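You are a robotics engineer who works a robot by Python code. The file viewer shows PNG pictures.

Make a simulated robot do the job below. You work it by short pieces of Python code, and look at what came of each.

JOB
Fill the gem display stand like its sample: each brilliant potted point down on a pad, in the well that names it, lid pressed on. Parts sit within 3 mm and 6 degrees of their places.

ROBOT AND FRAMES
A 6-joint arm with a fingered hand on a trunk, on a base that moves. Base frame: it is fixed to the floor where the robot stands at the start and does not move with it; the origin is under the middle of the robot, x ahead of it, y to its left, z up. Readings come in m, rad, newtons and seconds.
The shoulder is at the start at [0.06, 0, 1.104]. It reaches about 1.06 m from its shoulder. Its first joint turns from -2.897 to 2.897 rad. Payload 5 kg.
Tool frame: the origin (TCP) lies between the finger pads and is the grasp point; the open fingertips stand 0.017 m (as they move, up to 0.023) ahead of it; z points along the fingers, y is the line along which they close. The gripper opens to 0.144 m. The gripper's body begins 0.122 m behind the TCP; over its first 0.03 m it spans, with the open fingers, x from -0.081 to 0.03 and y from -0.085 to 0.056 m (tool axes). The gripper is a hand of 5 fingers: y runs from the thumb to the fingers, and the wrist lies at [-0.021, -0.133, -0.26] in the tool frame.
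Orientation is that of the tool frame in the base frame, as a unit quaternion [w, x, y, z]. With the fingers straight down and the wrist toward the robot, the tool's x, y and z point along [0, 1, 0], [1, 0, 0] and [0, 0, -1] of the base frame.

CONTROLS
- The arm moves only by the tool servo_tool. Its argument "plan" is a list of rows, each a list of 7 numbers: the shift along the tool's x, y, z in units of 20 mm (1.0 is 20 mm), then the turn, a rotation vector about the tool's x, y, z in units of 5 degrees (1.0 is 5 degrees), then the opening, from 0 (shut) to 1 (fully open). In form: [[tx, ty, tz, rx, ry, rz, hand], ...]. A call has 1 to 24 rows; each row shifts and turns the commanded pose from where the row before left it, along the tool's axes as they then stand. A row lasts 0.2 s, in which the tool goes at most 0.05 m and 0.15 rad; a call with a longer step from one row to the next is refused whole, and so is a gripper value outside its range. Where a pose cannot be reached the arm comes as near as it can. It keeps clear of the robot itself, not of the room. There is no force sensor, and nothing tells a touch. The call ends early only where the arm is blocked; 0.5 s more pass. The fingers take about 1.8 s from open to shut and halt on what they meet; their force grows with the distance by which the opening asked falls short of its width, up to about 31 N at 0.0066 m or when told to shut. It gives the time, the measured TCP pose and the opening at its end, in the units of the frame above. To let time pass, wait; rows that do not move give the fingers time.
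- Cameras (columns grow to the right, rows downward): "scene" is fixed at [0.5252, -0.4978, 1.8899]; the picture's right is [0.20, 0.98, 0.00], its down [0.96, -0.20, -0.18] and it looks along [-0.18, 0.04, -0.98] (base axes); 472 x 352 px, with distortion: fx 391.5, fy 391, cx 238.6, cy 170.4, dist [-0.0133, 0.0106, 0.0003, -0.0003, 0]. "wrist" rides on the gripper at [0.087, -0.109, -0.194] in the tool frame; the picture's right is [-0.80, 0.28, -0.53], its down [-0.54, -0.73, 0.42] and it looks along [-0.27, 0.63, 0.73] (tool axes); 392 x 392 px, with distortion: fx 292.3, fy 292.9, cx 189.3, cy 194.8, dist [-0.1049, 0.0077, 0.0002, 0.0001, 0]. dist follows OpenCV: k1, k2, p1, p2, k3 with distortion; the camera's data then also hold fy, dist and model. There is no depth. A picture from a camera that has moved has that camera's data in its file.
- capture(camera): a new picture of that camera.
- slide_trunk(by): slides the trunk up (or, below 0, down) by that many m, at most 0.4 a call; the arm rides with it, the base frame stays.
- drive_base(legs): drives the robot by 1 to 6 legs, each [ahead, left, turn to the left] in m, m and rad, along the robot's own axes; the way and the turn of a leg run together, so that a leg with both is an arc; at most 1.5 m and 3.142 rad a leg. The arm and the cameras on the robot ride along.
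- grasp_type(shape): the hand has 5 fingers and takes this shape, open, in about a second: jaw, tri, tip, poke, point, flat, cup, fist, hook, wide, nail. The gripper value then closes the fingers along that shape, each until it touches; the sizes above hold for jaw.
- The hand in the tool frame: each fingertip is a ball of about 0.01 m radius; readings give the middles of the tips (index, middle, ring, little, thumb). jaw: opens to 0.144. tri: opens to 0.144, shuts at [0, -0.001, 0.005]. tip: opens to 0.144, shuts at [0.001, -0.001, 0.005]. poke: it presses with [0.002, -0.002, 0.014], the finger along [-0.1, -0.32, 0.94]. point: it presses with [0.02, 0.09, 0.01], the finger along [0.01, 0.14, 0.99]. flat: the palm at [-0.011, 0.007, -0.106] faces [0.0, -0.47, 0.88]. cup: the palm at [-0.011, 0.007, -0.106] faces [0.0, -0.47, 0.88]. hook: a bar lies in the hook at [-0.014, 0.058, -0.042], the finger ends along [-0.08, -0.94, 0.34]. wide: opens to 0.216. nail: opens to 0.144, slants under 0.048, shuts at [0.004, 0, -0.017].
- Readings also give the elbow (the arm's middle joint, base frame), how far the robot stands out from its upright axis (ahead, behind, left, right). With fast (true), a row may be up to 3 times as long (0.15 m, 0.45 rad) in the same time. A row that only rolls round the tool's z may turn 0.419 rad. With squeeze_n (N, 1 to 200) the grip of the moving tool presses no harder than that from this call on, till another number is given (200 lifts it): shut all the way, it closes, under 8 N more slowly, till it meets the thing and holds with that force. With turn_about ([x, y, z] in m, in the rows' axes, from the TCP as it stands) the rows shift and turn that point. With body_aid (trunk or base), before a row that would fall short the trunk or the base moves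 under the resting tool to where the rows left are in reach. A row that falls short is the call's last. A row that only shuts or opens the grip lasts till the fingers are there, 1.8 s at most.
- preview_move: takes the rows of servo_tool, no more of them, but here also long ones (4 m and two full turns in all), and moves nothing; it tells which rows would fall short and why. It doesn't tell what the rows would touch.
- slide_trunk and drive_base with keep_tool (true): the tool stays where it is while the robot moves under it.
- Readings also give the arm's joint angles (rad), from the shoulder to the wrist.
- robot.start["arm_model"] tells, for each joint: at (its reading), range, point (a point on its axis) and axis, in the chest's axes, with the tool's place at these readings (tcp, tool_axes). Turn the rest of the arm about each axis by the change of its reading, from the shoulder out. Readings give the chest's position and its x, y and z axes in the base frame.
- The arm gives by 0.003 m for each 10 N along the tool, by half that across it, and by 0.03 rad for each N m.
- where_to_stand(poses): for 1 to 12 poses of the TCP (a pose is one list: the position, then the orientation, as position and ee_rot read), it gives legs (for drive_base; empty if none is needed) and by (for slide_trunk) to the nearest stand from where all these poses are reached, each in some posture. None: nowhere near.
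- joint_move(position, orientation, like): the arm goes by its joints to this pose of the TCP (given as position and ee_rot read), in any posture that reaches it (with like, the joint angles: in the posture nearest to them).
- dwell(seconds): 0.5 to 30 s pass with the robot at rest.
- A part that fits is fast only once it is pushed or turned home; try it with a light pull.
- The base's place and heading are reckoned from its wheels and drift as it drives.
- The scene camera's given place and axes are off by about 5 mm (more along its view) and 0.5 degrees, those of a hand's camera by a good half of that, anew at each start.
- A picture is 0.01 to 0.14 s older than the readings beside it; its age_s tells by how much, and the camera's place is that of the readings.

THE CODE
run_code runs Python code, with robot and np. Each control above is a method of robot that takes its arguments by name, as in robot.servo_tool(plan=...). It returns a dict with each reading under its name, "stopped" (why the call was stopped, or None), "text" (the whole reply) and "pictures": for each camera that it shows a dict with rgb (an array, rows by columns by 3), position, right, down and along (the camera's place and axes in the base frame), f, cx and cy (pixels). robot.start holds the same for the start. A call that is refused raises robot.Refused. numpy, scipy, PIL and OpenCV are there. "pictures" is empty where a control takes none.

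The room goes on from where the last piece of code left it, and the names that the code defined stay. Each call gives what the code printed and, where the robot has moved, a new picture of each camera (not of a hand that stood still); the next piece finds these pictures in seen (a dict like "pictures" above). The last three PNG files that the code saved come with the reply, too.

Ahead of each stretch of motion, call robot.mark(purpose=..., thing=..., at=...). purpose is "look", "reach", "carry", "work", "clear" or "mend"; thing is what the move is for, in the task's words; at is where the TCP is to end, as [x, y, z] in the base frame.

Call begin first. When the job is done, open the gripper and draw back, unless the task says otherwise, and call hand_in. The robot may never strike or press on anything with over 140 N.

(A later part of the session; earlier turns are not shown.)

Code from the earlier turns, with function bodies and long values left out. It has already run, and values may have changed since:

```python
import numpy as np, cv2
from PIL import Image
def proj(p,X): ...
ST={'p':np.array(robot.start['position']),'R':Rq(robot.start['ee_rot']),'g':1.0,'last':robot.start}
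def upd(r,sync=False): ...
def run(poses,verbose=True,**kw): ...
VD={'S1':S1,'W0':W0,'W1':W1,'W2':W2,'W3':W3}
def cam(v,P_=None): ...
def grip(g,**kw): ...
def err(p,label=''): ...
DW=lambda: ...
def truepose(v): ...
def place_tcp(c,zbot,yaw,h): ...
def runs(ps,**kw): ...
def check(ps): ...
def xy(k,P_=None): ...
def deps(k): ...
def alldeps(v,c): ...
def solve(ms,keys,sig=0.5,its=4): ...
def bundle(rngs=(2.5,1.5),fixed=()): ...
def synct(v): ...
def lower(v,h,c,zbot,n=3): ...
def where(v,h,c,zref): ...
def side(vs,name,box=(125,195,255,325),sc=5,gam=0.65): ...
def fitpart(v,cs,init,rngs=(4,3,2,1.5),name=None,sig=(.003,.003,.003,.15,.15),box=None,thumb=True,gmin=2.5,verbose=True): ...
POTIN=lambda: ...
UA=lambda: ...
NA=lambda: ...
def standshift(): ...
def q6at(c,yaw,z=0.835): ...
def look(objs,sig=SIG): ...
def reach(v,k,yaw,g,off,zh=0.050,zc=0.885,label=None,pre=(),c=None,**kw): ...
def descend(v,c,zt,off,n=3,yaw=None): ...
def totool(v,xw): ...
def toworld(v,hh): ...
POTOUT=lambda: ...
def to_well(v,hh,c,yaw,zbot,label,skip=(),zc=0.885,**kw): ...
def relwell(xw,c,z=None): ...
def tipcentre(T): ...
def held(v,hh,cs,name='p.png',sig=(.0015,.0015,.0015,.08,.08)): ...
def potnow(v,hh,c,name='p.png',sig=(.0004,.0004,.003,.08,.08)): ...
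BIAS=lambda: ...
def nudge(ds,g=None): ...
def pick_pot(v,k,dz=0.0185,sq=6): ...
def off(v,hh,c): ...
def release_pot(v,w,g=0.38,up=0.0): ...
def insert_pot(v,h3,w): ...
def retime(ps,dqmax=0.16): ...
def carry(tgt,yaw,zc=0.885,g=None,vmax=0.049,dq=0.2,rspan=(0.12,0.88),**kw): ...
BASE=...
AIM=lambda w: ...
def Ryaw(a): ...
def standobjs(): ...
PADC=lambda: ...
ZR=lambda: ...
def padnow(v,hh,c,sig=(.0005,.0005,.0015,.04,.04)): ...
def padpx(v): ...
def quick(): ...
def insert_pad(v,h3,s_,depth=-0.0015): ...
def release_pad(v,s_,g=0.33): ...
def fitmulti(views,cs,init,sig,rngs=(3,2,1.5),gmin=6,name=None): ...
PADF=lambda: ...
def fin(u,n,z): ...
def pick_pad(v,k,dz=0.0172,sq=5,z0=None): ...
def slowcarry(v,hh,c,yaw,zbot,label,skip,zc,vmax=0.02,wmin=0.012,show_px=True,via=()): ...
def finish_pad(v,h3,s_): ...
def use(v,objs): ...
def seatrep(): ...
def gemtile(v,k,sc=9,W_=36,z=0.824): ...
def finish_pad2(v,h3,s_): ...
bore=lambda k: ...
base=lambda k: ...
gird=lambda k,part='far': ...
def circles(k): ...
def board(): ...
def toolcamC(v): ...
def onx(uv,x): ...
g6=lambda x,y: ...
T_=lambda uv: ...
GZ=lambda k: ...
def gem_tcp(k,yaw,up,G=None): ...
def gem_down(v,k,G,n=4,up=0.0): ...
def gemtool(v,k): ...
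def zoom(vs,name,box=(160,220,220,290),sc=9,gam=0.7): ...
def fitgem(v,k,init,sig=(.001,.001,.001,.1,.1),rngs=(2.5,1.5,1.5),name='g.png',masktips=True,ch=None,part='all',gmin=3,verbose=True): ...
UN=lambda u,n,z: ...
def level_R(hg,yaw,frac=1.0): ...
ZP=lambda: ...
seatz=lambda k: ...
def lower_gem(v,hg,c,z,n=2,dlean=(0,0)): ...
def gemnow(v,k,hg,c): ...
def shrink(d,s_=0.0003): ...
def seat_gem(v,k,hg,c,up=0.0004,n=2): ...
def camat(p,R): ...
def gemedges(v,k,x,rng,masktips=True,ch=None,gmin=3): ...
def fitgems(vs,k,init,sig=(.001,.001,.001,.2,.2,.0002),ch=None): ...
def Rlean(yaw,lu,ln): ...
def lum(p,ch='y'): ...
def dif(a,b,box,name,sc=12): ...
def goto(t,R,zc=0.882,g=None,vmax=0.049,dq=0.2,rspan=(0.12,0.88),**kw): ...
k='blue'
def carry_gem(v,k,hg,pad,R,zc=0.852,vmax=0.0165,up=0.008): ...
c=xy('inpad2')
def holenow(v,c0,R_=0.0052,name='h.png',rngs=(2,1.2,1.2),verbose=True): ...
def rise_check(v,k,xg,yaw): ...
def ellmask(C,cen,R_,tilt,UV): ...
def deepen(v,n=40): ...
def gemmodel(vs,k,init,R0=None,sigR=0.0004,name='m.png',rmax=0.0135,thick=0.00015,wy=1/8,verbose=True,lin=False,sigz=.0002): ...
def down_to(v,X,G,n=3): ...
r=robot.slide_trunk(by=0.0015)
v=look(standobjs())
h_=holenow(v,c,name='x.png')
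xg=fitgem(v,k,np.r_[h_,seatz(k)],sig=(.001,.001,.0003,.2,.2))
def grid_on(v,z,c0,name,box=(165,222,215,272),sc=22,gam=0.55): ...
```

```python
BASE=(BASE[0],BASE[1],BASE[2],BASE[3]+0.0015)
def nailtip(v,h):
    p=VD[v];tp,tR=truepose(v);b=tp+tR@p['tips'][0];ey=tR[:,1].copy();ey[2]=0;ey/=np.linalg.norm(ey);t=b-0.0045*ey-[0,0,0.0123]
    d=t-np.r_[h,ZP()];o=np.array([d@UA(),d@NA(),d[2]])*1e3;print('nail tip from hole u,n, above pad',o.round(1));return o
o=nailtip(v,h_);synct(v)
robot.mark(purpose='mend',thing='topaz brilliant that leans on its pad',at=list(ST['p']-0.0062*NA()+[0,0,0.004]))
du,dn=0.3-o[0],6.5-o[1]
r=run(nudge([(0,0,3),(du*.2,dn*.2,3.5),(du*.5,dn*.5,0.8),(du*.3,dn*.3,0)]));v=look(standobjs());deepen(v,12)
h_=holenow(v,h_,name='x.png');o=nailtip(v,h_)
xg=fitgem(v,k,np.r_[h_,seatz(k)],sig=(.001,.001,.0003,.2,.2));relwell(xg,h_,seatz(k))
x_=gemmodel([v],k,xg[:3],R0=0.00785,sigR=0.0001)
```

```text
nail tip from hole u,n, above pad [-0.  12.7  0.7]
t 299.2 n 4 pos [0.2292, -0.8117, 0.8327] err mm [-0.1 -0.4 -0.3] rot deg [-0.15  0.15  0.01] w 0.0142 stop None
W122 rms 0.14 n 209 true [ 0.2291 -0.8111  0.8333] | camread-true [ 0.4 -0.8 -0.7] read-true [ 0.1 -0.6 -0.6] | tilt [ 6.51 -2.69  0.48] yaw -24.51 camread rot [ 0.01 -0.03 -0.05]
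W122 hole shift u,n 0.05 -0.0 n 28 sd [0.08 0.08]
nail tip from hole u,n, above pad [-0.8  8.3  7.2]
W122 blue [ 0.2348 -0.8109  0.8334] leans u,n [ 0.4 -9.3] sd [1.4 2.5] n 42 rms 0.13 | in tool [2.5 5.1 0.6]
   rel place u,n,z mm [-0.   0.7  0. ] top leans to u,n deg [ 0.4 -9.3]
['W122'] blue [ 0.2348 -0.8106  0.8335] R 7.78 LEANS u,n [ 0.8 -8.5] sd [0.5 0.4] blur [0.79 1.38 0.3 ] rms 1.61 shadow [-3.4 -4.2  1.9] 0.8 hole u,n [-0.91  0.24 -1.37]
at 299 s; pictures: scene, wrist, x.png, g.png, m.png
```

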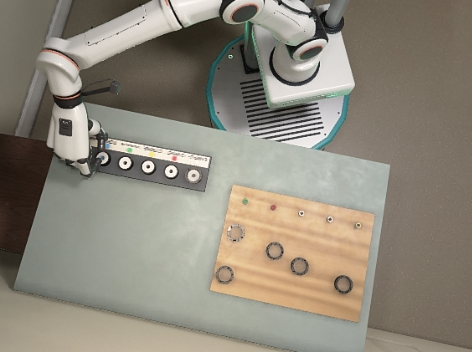

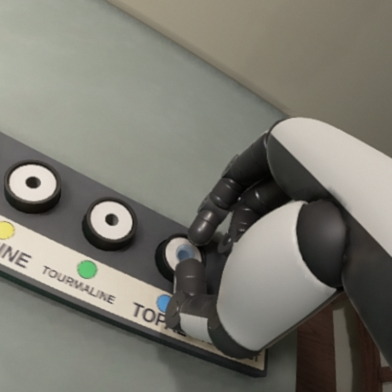

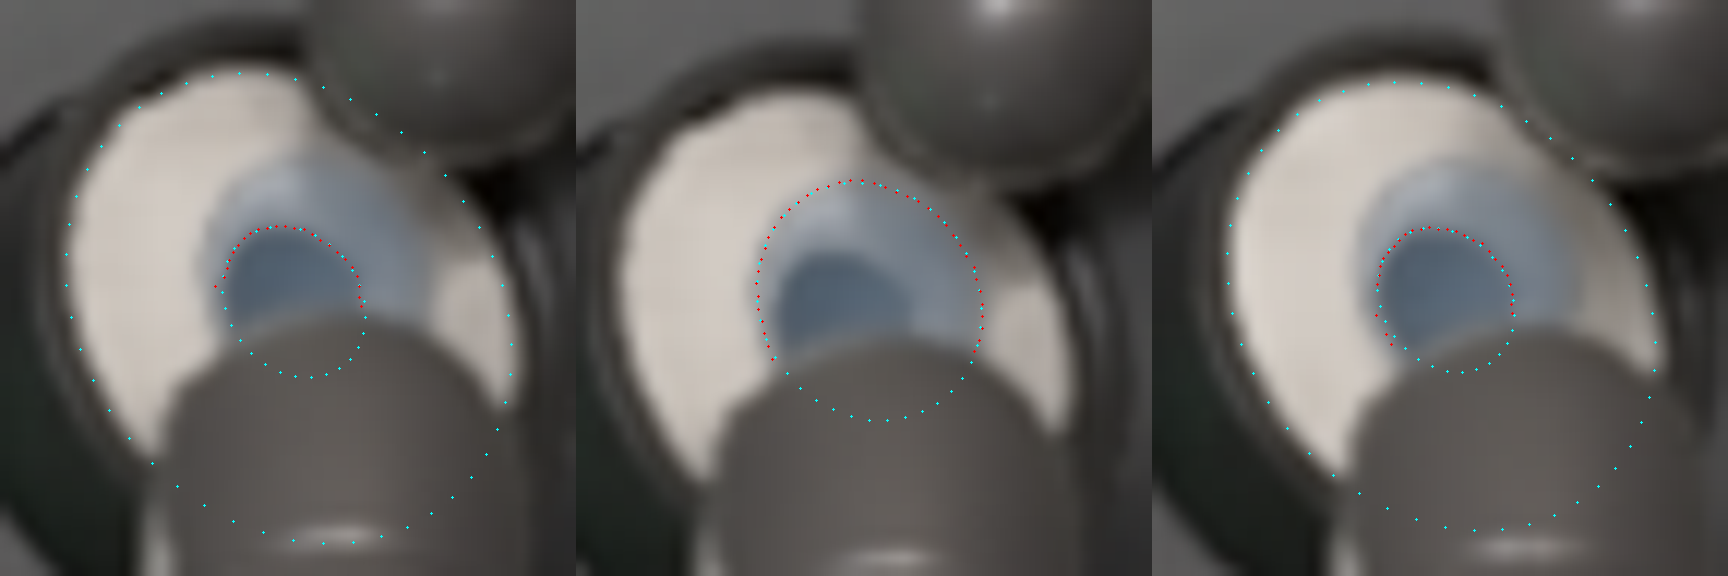

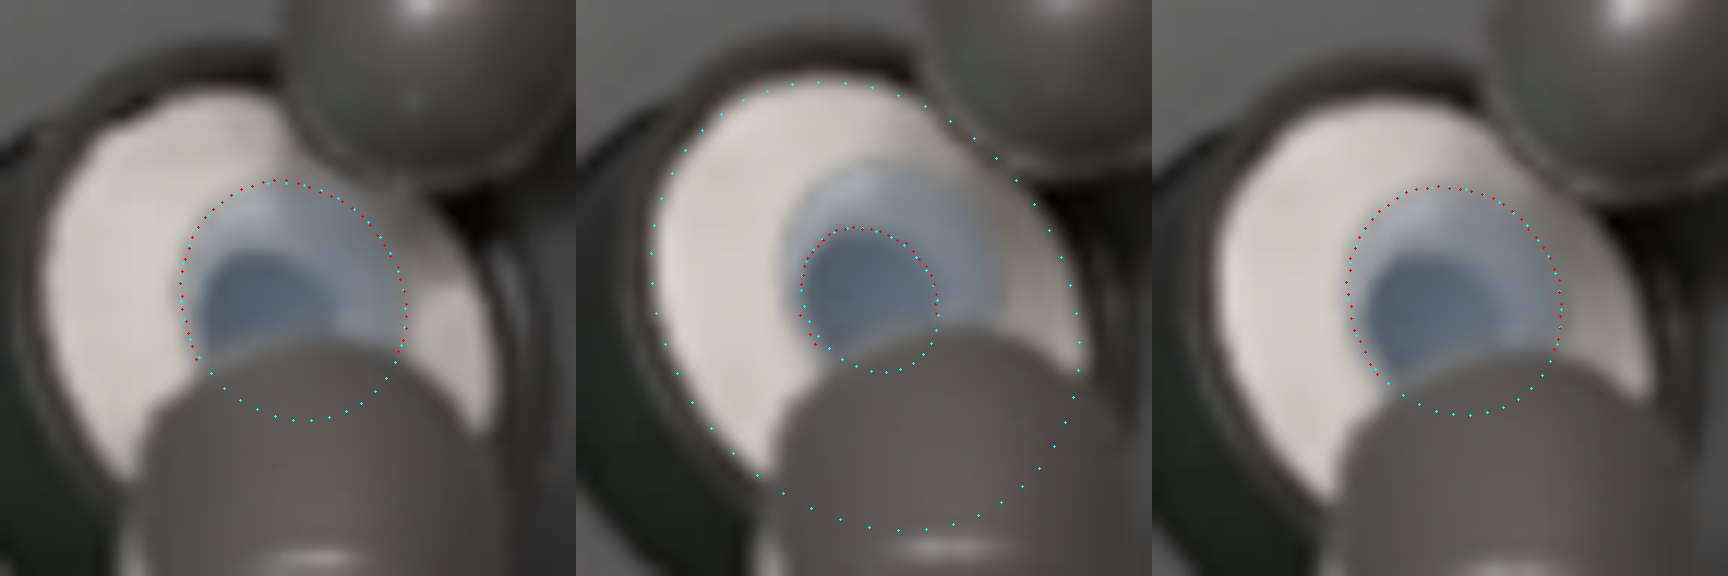

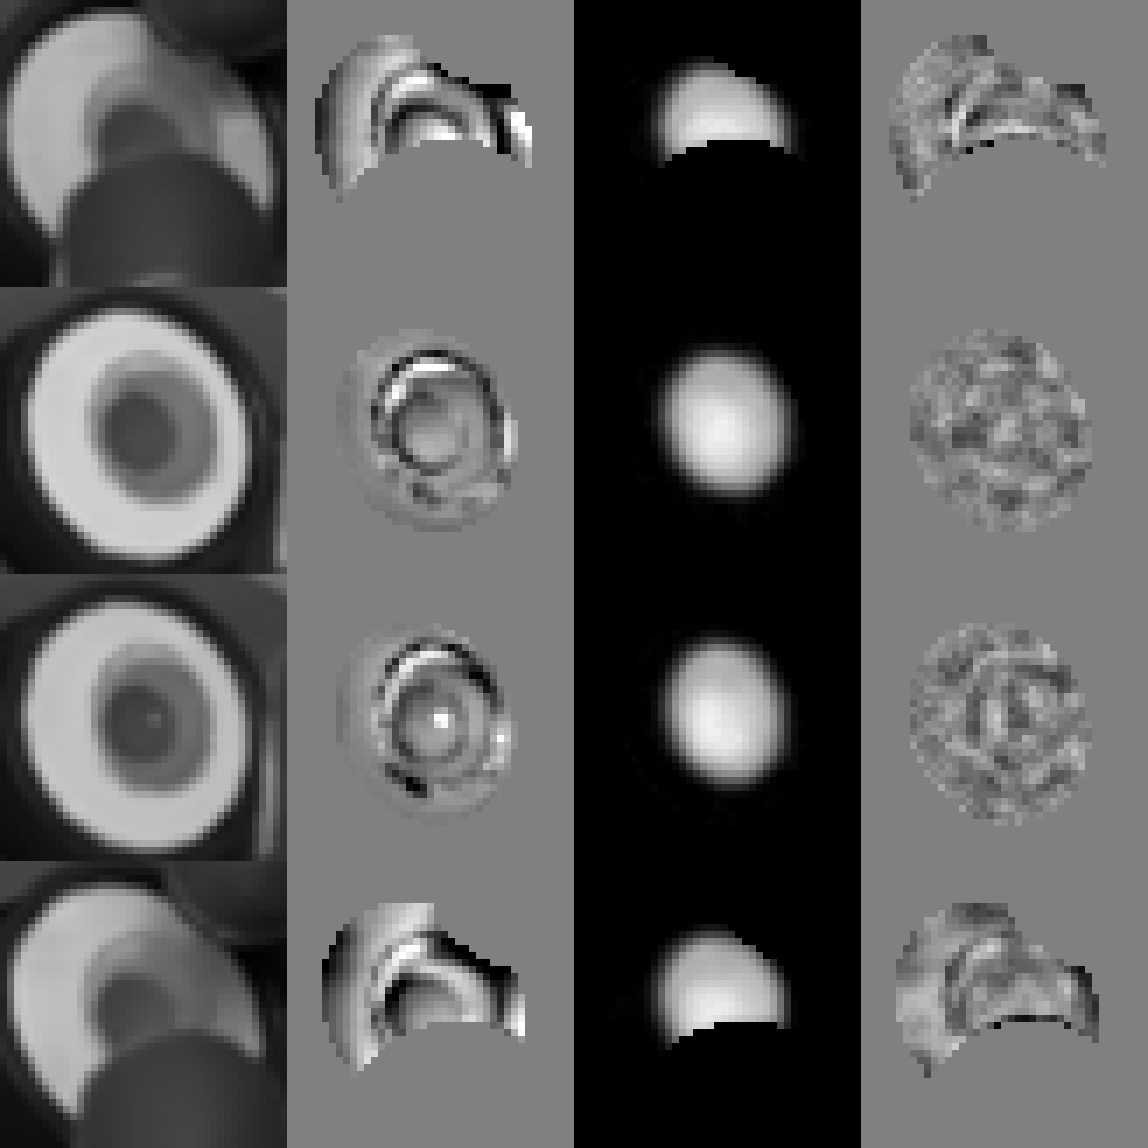

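```python
def meas(k,h,deep=8):
    v=look(standobjs());deepen(v,deep);h=holenow(v,h,name='x.png',verbose=False);o=nailtip(v,h)
    xg=fitgem(v,k,np.r_[h,seatz(k)],sig=(.001,.001,.0001,.2,.2),verbose=False);d=np.r_[xg[:2]-h,0];ax=np.array([xg[4],-xg[3],0])
    print('   offset from hole',round(d@UA()*1e3,2),round(d@NA()*1e3,2),'LEAN',np.degrees([ax@UA(),ax@NA()]).round(1),'hole',h.round(4));return v,h,o,xg
def trunk(dz):
    global BASE
    r=robot.slide_trunk(by=dz*1e-3);upd(r);BASE=(BASE[0],BASE[1],BASE[2],BASE[3]+dz*1e-3);return r
synct(v);r=run(nudge([(0.5,-1.3,-0.7),(0,0,-0.4)]))
v,h_,o,xg=meas(k,h_)
```

```text
t 299.9 n 2 pos [0.2278, -0.8096, 0.8318] err mm [-0.3  0.5 -0.4] rot deg [-0.08  0.14  0.07] w 0.0142 stop None
W123 rms 0.19 n 208 true [ 0.2279 -0.8099  0.8322] | camread-true [ 0.5  1.1 -0.8] read-true [-0.1  0.3 -0.4] | tilt [ 6.5  -2.74  0.48] yaw -24.49 camread rot [ 0.03 -0.02  0.02]
nail tip from hole u,n, above pad [-0.1  6.7  6. ]
   offset from hole -0.04 0.7 LEAN [ 2.5 -8.2] hole [ 0.2343 -0.8107]
at 300 s; pictures: scene, wrist, x.png, g.png
```

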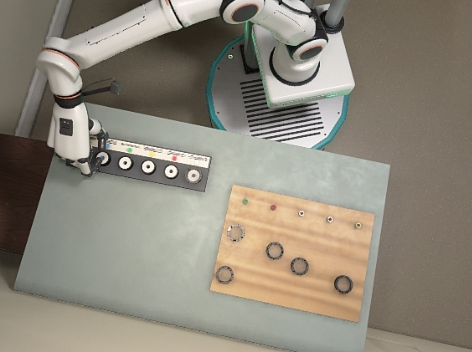

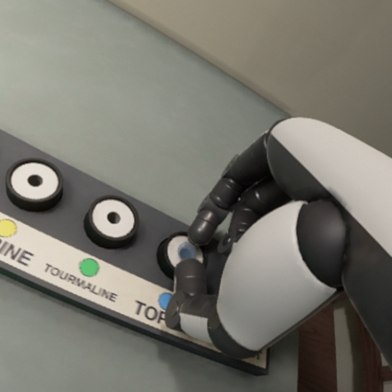

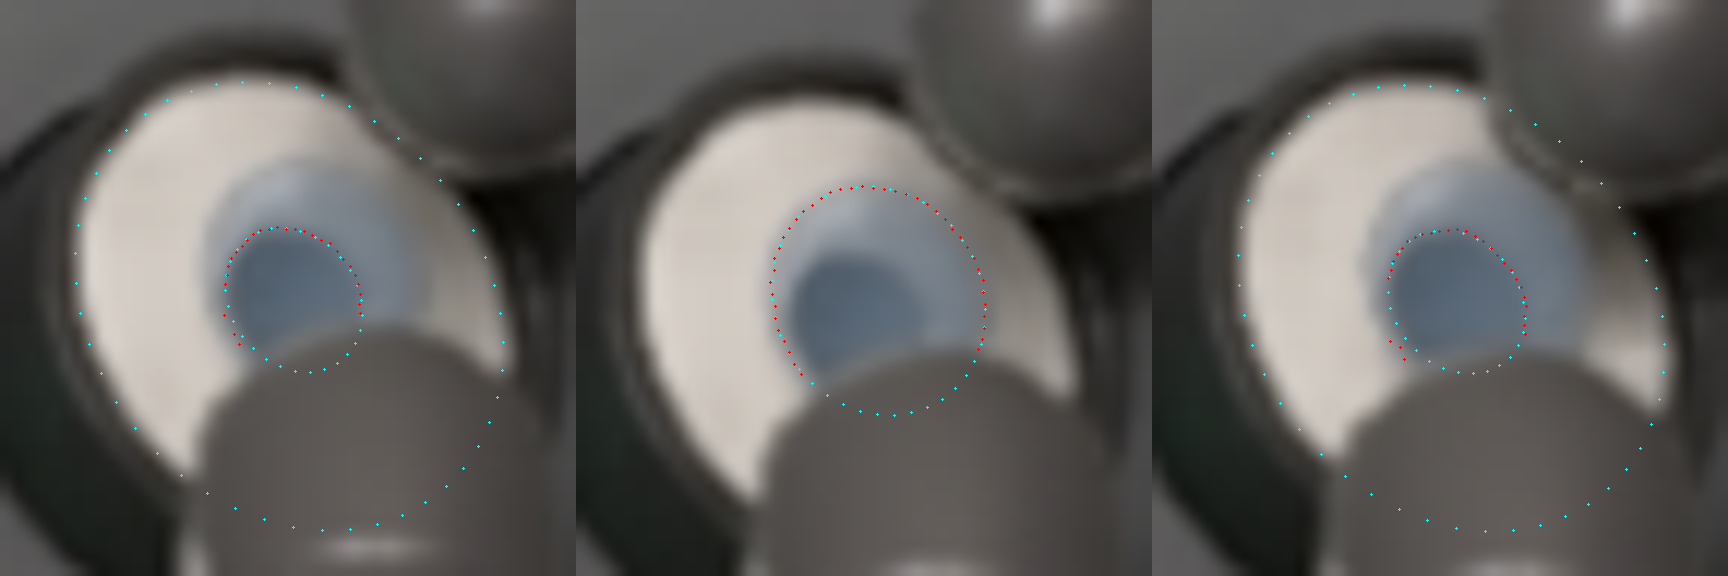

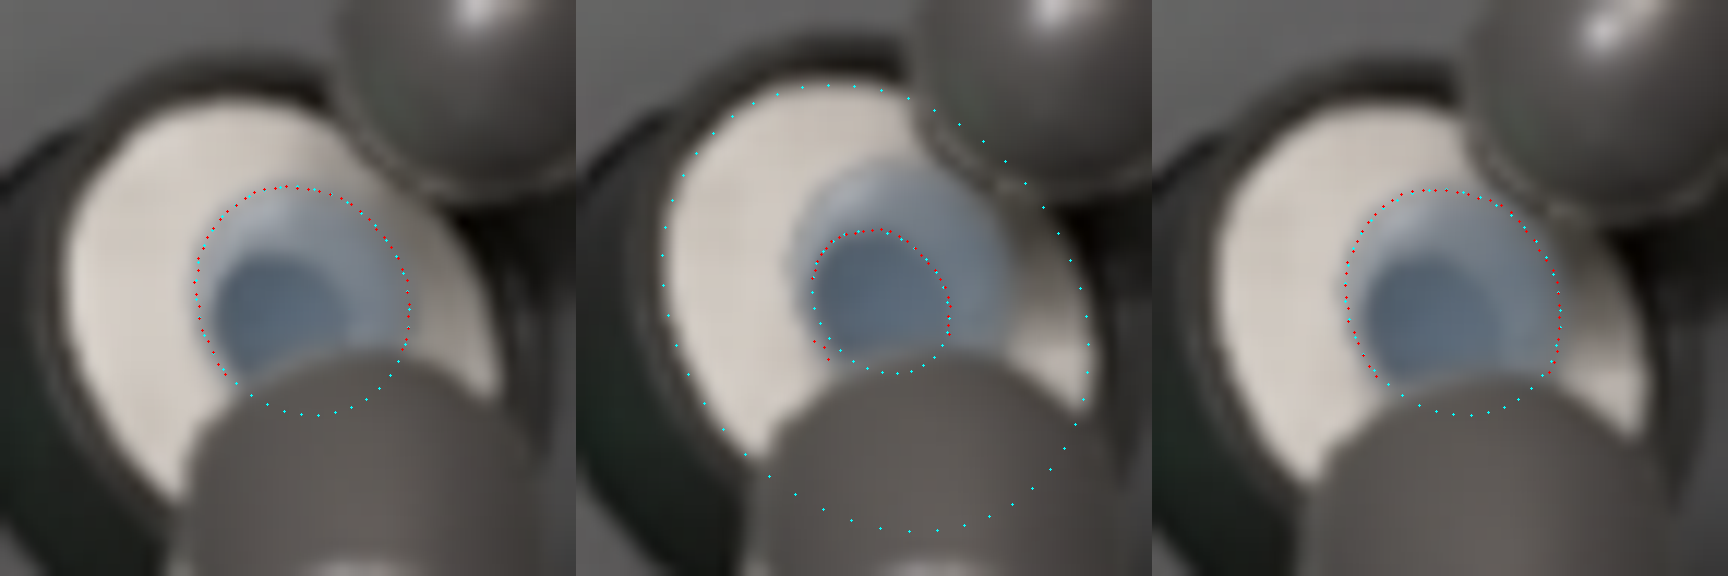

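```python
r=trunk(-1.3);v,h_,o,xg=meas(k,h_)
```

```text
W124 rms 0.19 n 207 true [ 0.2282 -0.8097  0.8308] | camread-true [-0.  -1.5 -0.4] read-true [-0.   0.  -0.4] | tilt [ 6.59 -2.72  0.48] yaw -24.51 camread rot [-0.01 -0.02 -0.05]
nail tip from hole u,n, above pad [0.2 6.9 4.6]
   offset from hole -0.03 0.62 LEAN [ 1.5 -8.6] hole [ 0.2343 -0.8108]
at 300 s; pictures: scene, wrist, x.png, g.png
```

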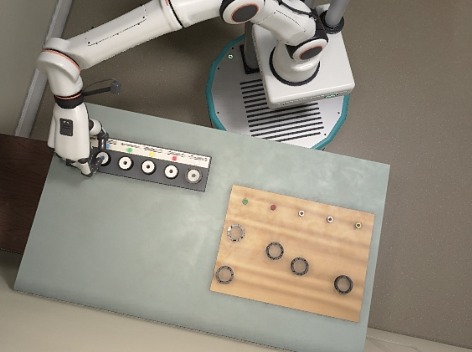

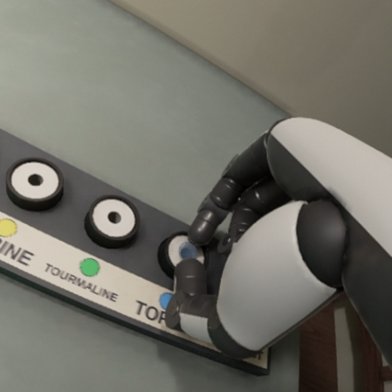

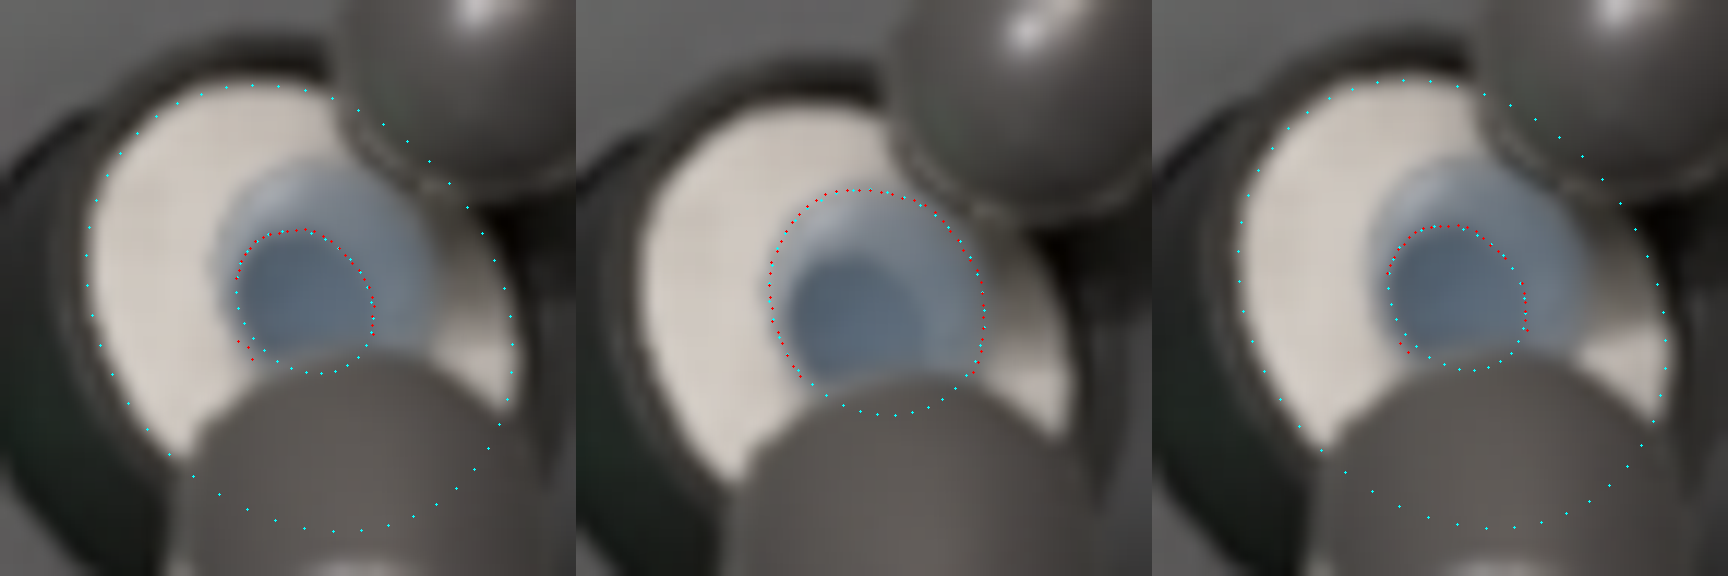

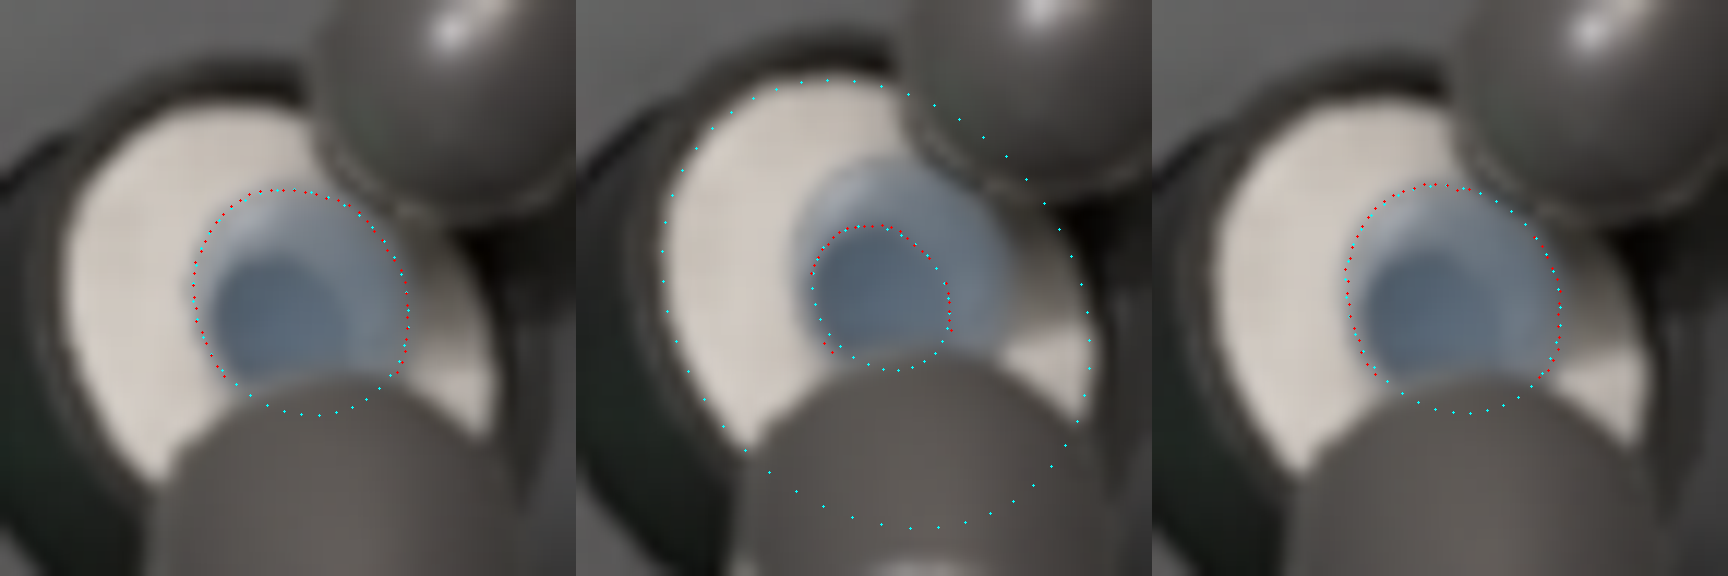

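```python
r=trunk(-0.7);v,h_,o,xg=meas(k,h_)
```

```text
W125 rms 0.2 n 208 true [ 0.2284 -0.8096  0.8298] | camread-true [ 0.5  1.8 -0.7] read-true [-0.5 -0.3 -0.5] | tilt [ 6.61 -2.72  0.48] yaw -24.55 camread rot [ 0.08 -0.04 -0.02]
nail tip from hole u,n, above pad [0.3 7.3 3.6]
   offset from hole -0.18 0.83 LEAN [ 2.4 -7.1] hole [ 0.2341 -0.8105]
at 301 s; pictures: scene, wrist, x.png, g.png
```

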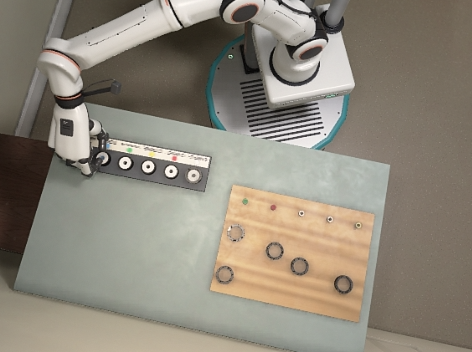

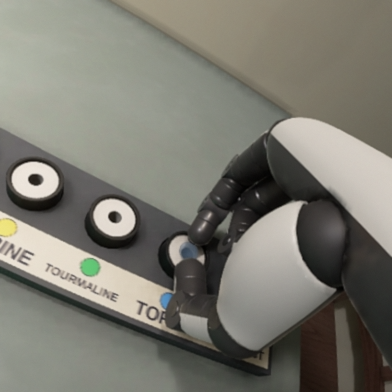

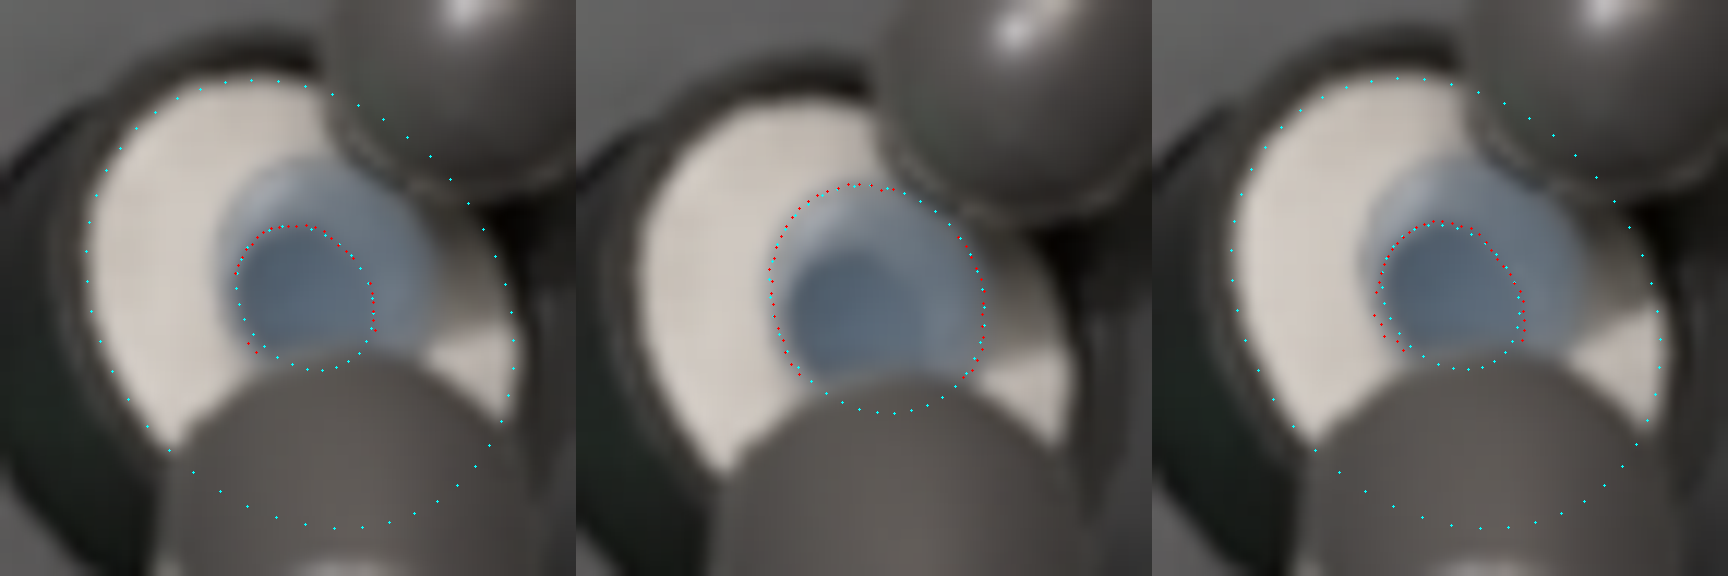

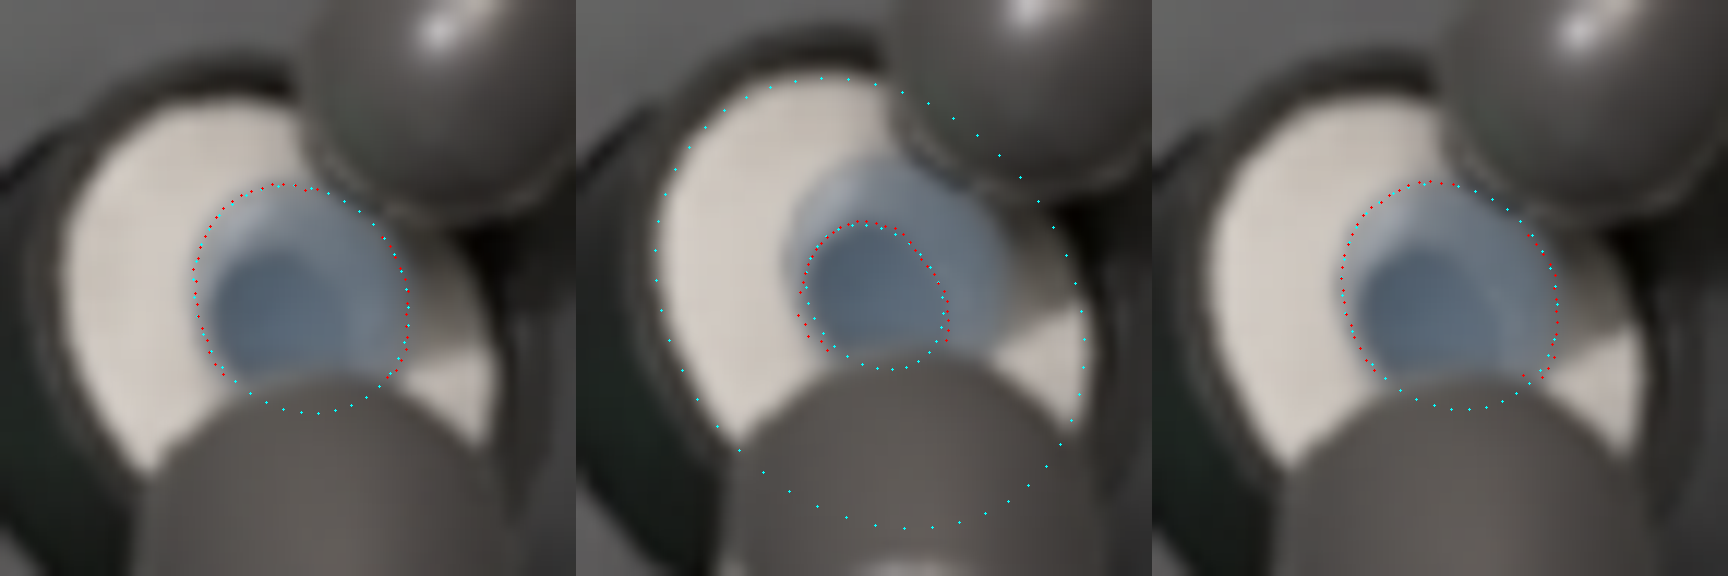

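```python
r=trunk(-0.5);v,h_,o,xg=meas(k,h_);print(r['fingertips'][0])
```

```text
W126 rms 0.2 n 208 true [ 0.2284 -0.8096  0.8298] | camread-true [ 0.5  1.9 -0.8] read-true [-0.5 -0.3 -0.5] | tilt [ 6.59 -2.72  0.48] yaw -24.55 camread rot [ 0.08 -0.03 -0.01]
nail tip from hole u,n, above pad [0.3 7.2 3.6]
   offset from hole -0.17 0.79 LEAN [ 1.6 -8.2] hole [ 0.2341 -0.8106]
[0.004, 0.0184, -0.0151]
at 302 s; pictures: scene, wrist, x.png, g.png
```

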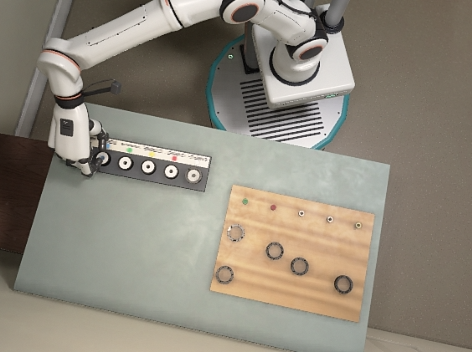

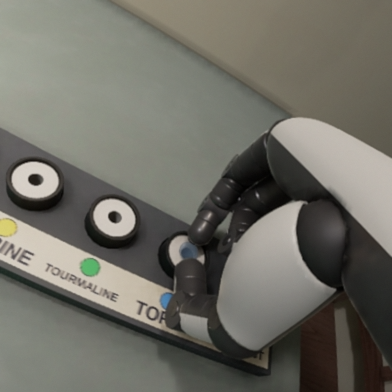

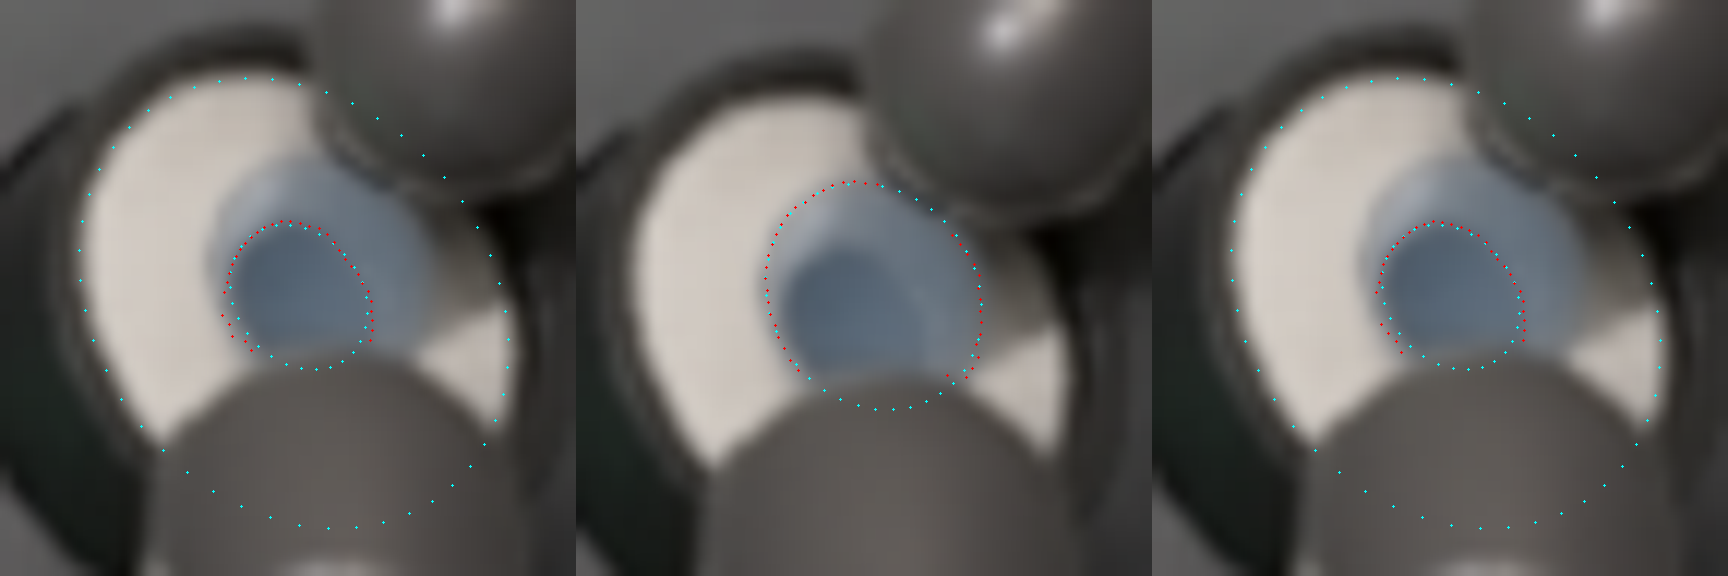

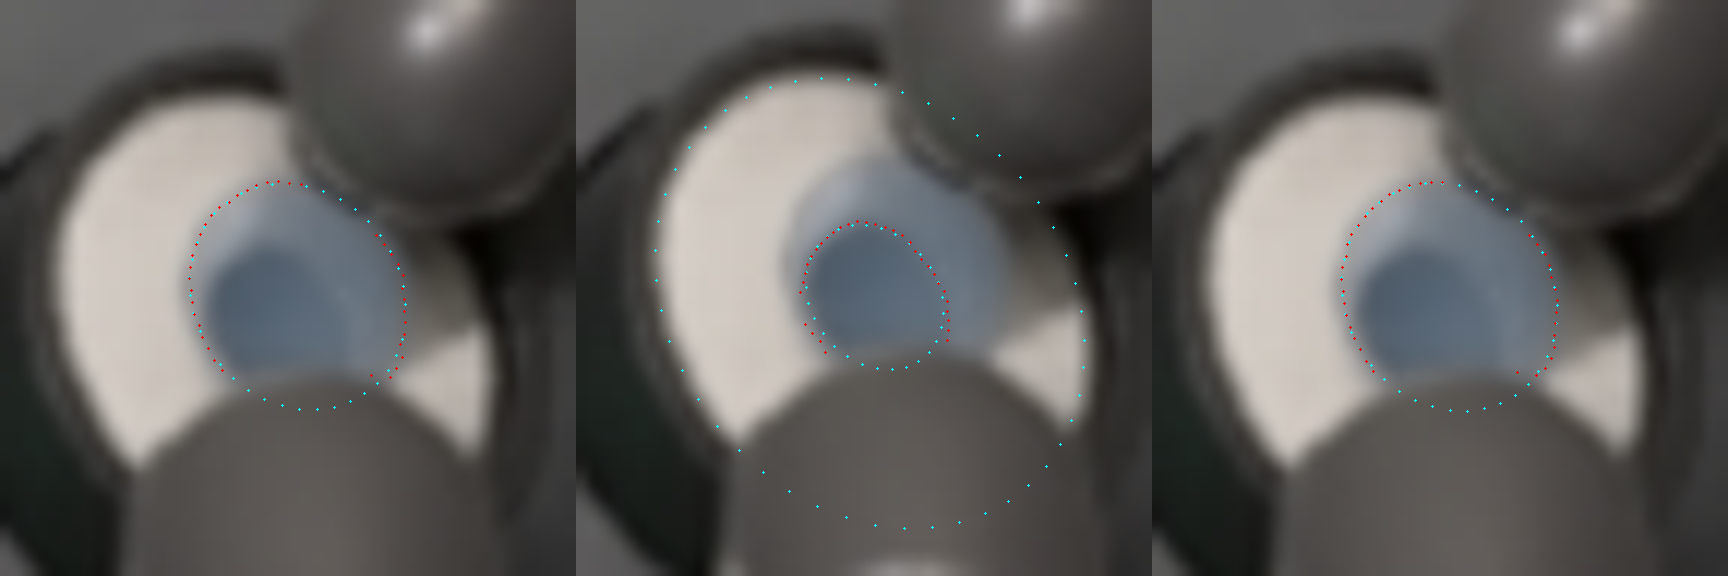

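```python
print(r['chest position'],r['trunk travel left (down, up)'],r['stopped'])
BASE=(BASE[0],BASE[1],BASE[2],BASE[3]+0.0005)
r=trunk(-0.7);v,h_,o,xg=meas(k,h_);print(r['fingertips'][0],r['chest position'],r['trunk travel left (down, up)'])
```

```text
[-0.074, -0.1861, 0.8352] [-0.242, 0.348] None
W127 rms 0.2 n 206 true [ 0.2277 -0.8093  0.8289] | camread-true [ 0.1 -1.1  0.5] read-true [-1.3  0.1 -0.6] | tilt [ 6.63 -2.65  0.48] yaw -24.51 camread rot [ 0.   -0.04 -0.04]
nail tip from hole u,n, above pad [0.4 6.8 2.7]
   offset from hole -0.17 0.74 LEAN [ 1.5 -5.5] hole [ 0.2339 -0.8105]
[0.004, 0.0184, -0.0151] [-0.074, -0.1861, 0.8352] [-0.242, 0.348]
at 302 s; pictures: scene, wrist, x.png, g.png
```

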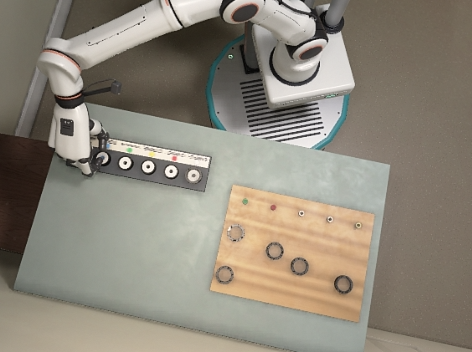

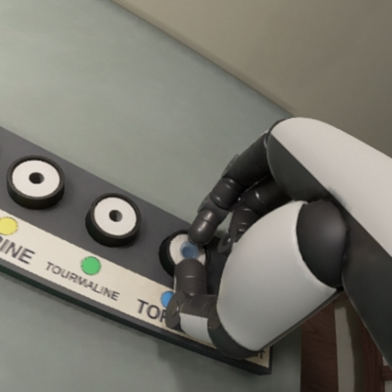

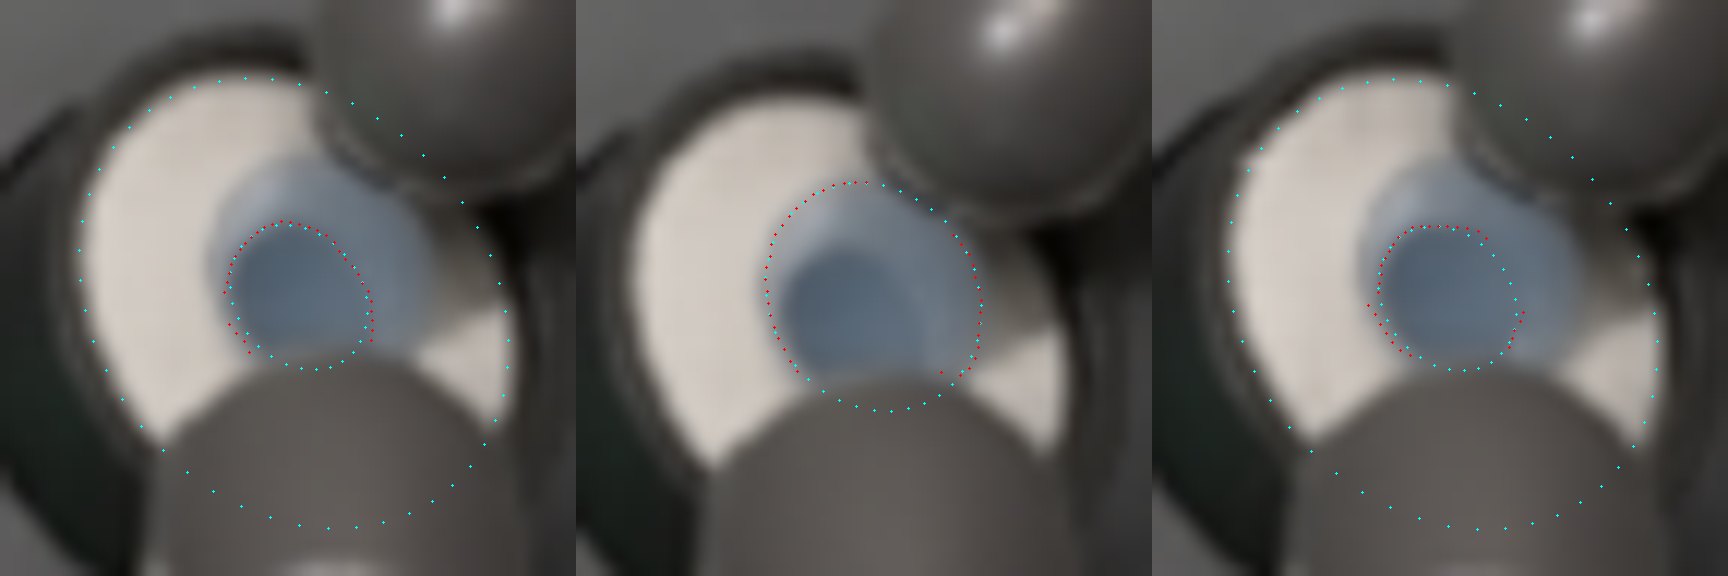

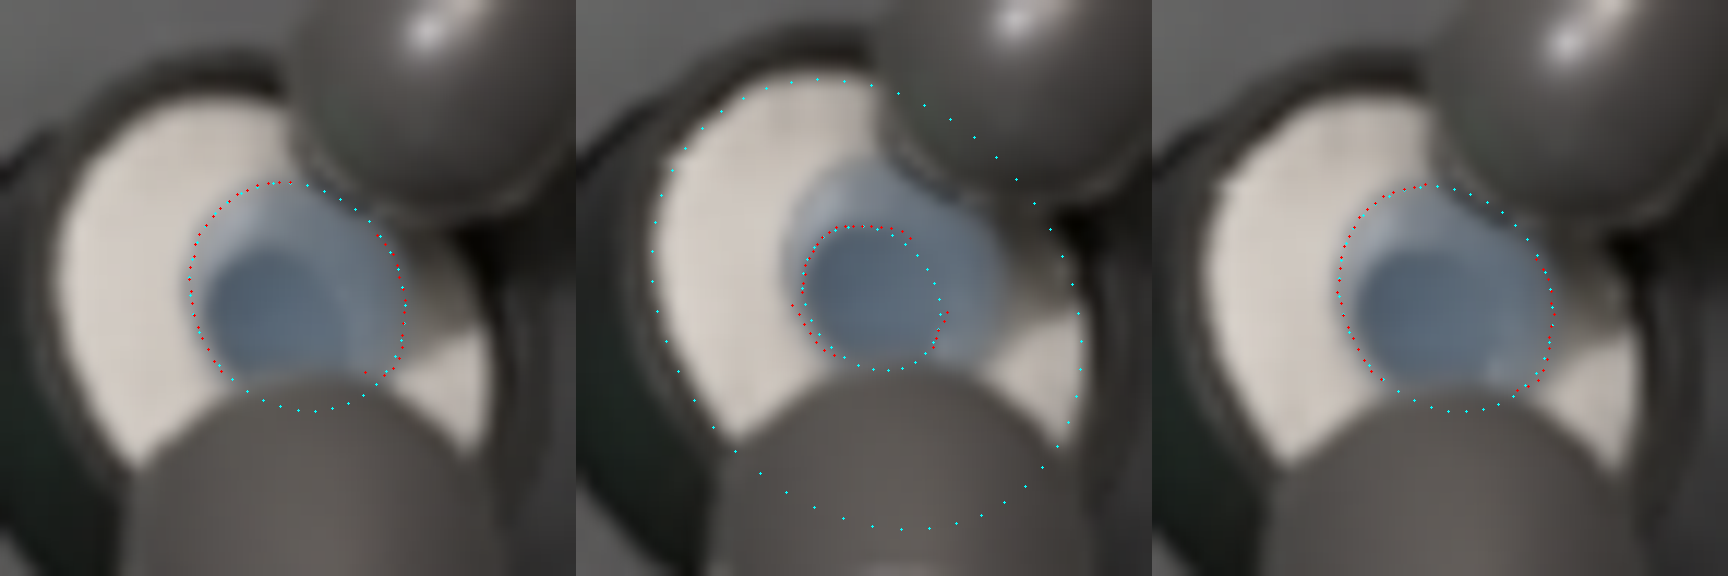

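```python
r=trunk(-0.6);v,h_,o,xg=meas(k,h_);print(r['fingertips'][0])
for w in ('W124','W127',v): x_=gemmodel([w],k,xg[:3],R0=0.00785,sigR=0.0001,name=None)
```

```text
W128 rms 0.2 n 206 true [ 0.2279 -0.8096  0.8278] | camread-true [-0.4  0.2  0.1] read-true [-0.7 -1.1  0.2] | tilt [ 6.55 -2.76  0.48] yaw -24.53 camread rot [ 0.03 -0.02 -0.02]
nail tip from hole u,n, above pad [0.3 7.2 1.6]
   offset from hole -0.08 0.27 LEAN [-0.4 -1.2] hole [ 0.2336 -0.8106]
[0.004, 0.0184, -0.0151]
['W124'] blue [ 0.2349 -0.8108  0.8335] R 7.75 LEANS u,n [  0.5 -11.4] sd [0.6 0.6] blur [0.82 1.46 0.38] rms 1.95 shadow [-5.4 -5.6  4.3] 1.26 hole u,n [-1.14  0.51 -1.66]
['W127'] blue [ 0.2345 -0.8108  0.8333] R 7.85 LEANS u,n [ 1. -5.] sd [0.4 0.5] blur [0.82 1.53 0.44] rms 2.01 shadow [-2.4 -2.9  0.7] 0.55 hole u,n [-1.16  0.65 -1.28]
['W128'] blue [ 0.234  -0.811   0.8327] R 7.98 LEANS u,n [-2.6  0.8] sd [0.3 0.5] blur [1.25 1.51 0.37] rms 1.83 shadow [ 7.2 -9.8  0.2] 1.58 hole u,n [-1.01  0.9  -1.  ]
at 303 s; pictures: scene, wrist, x.png, g.png
```

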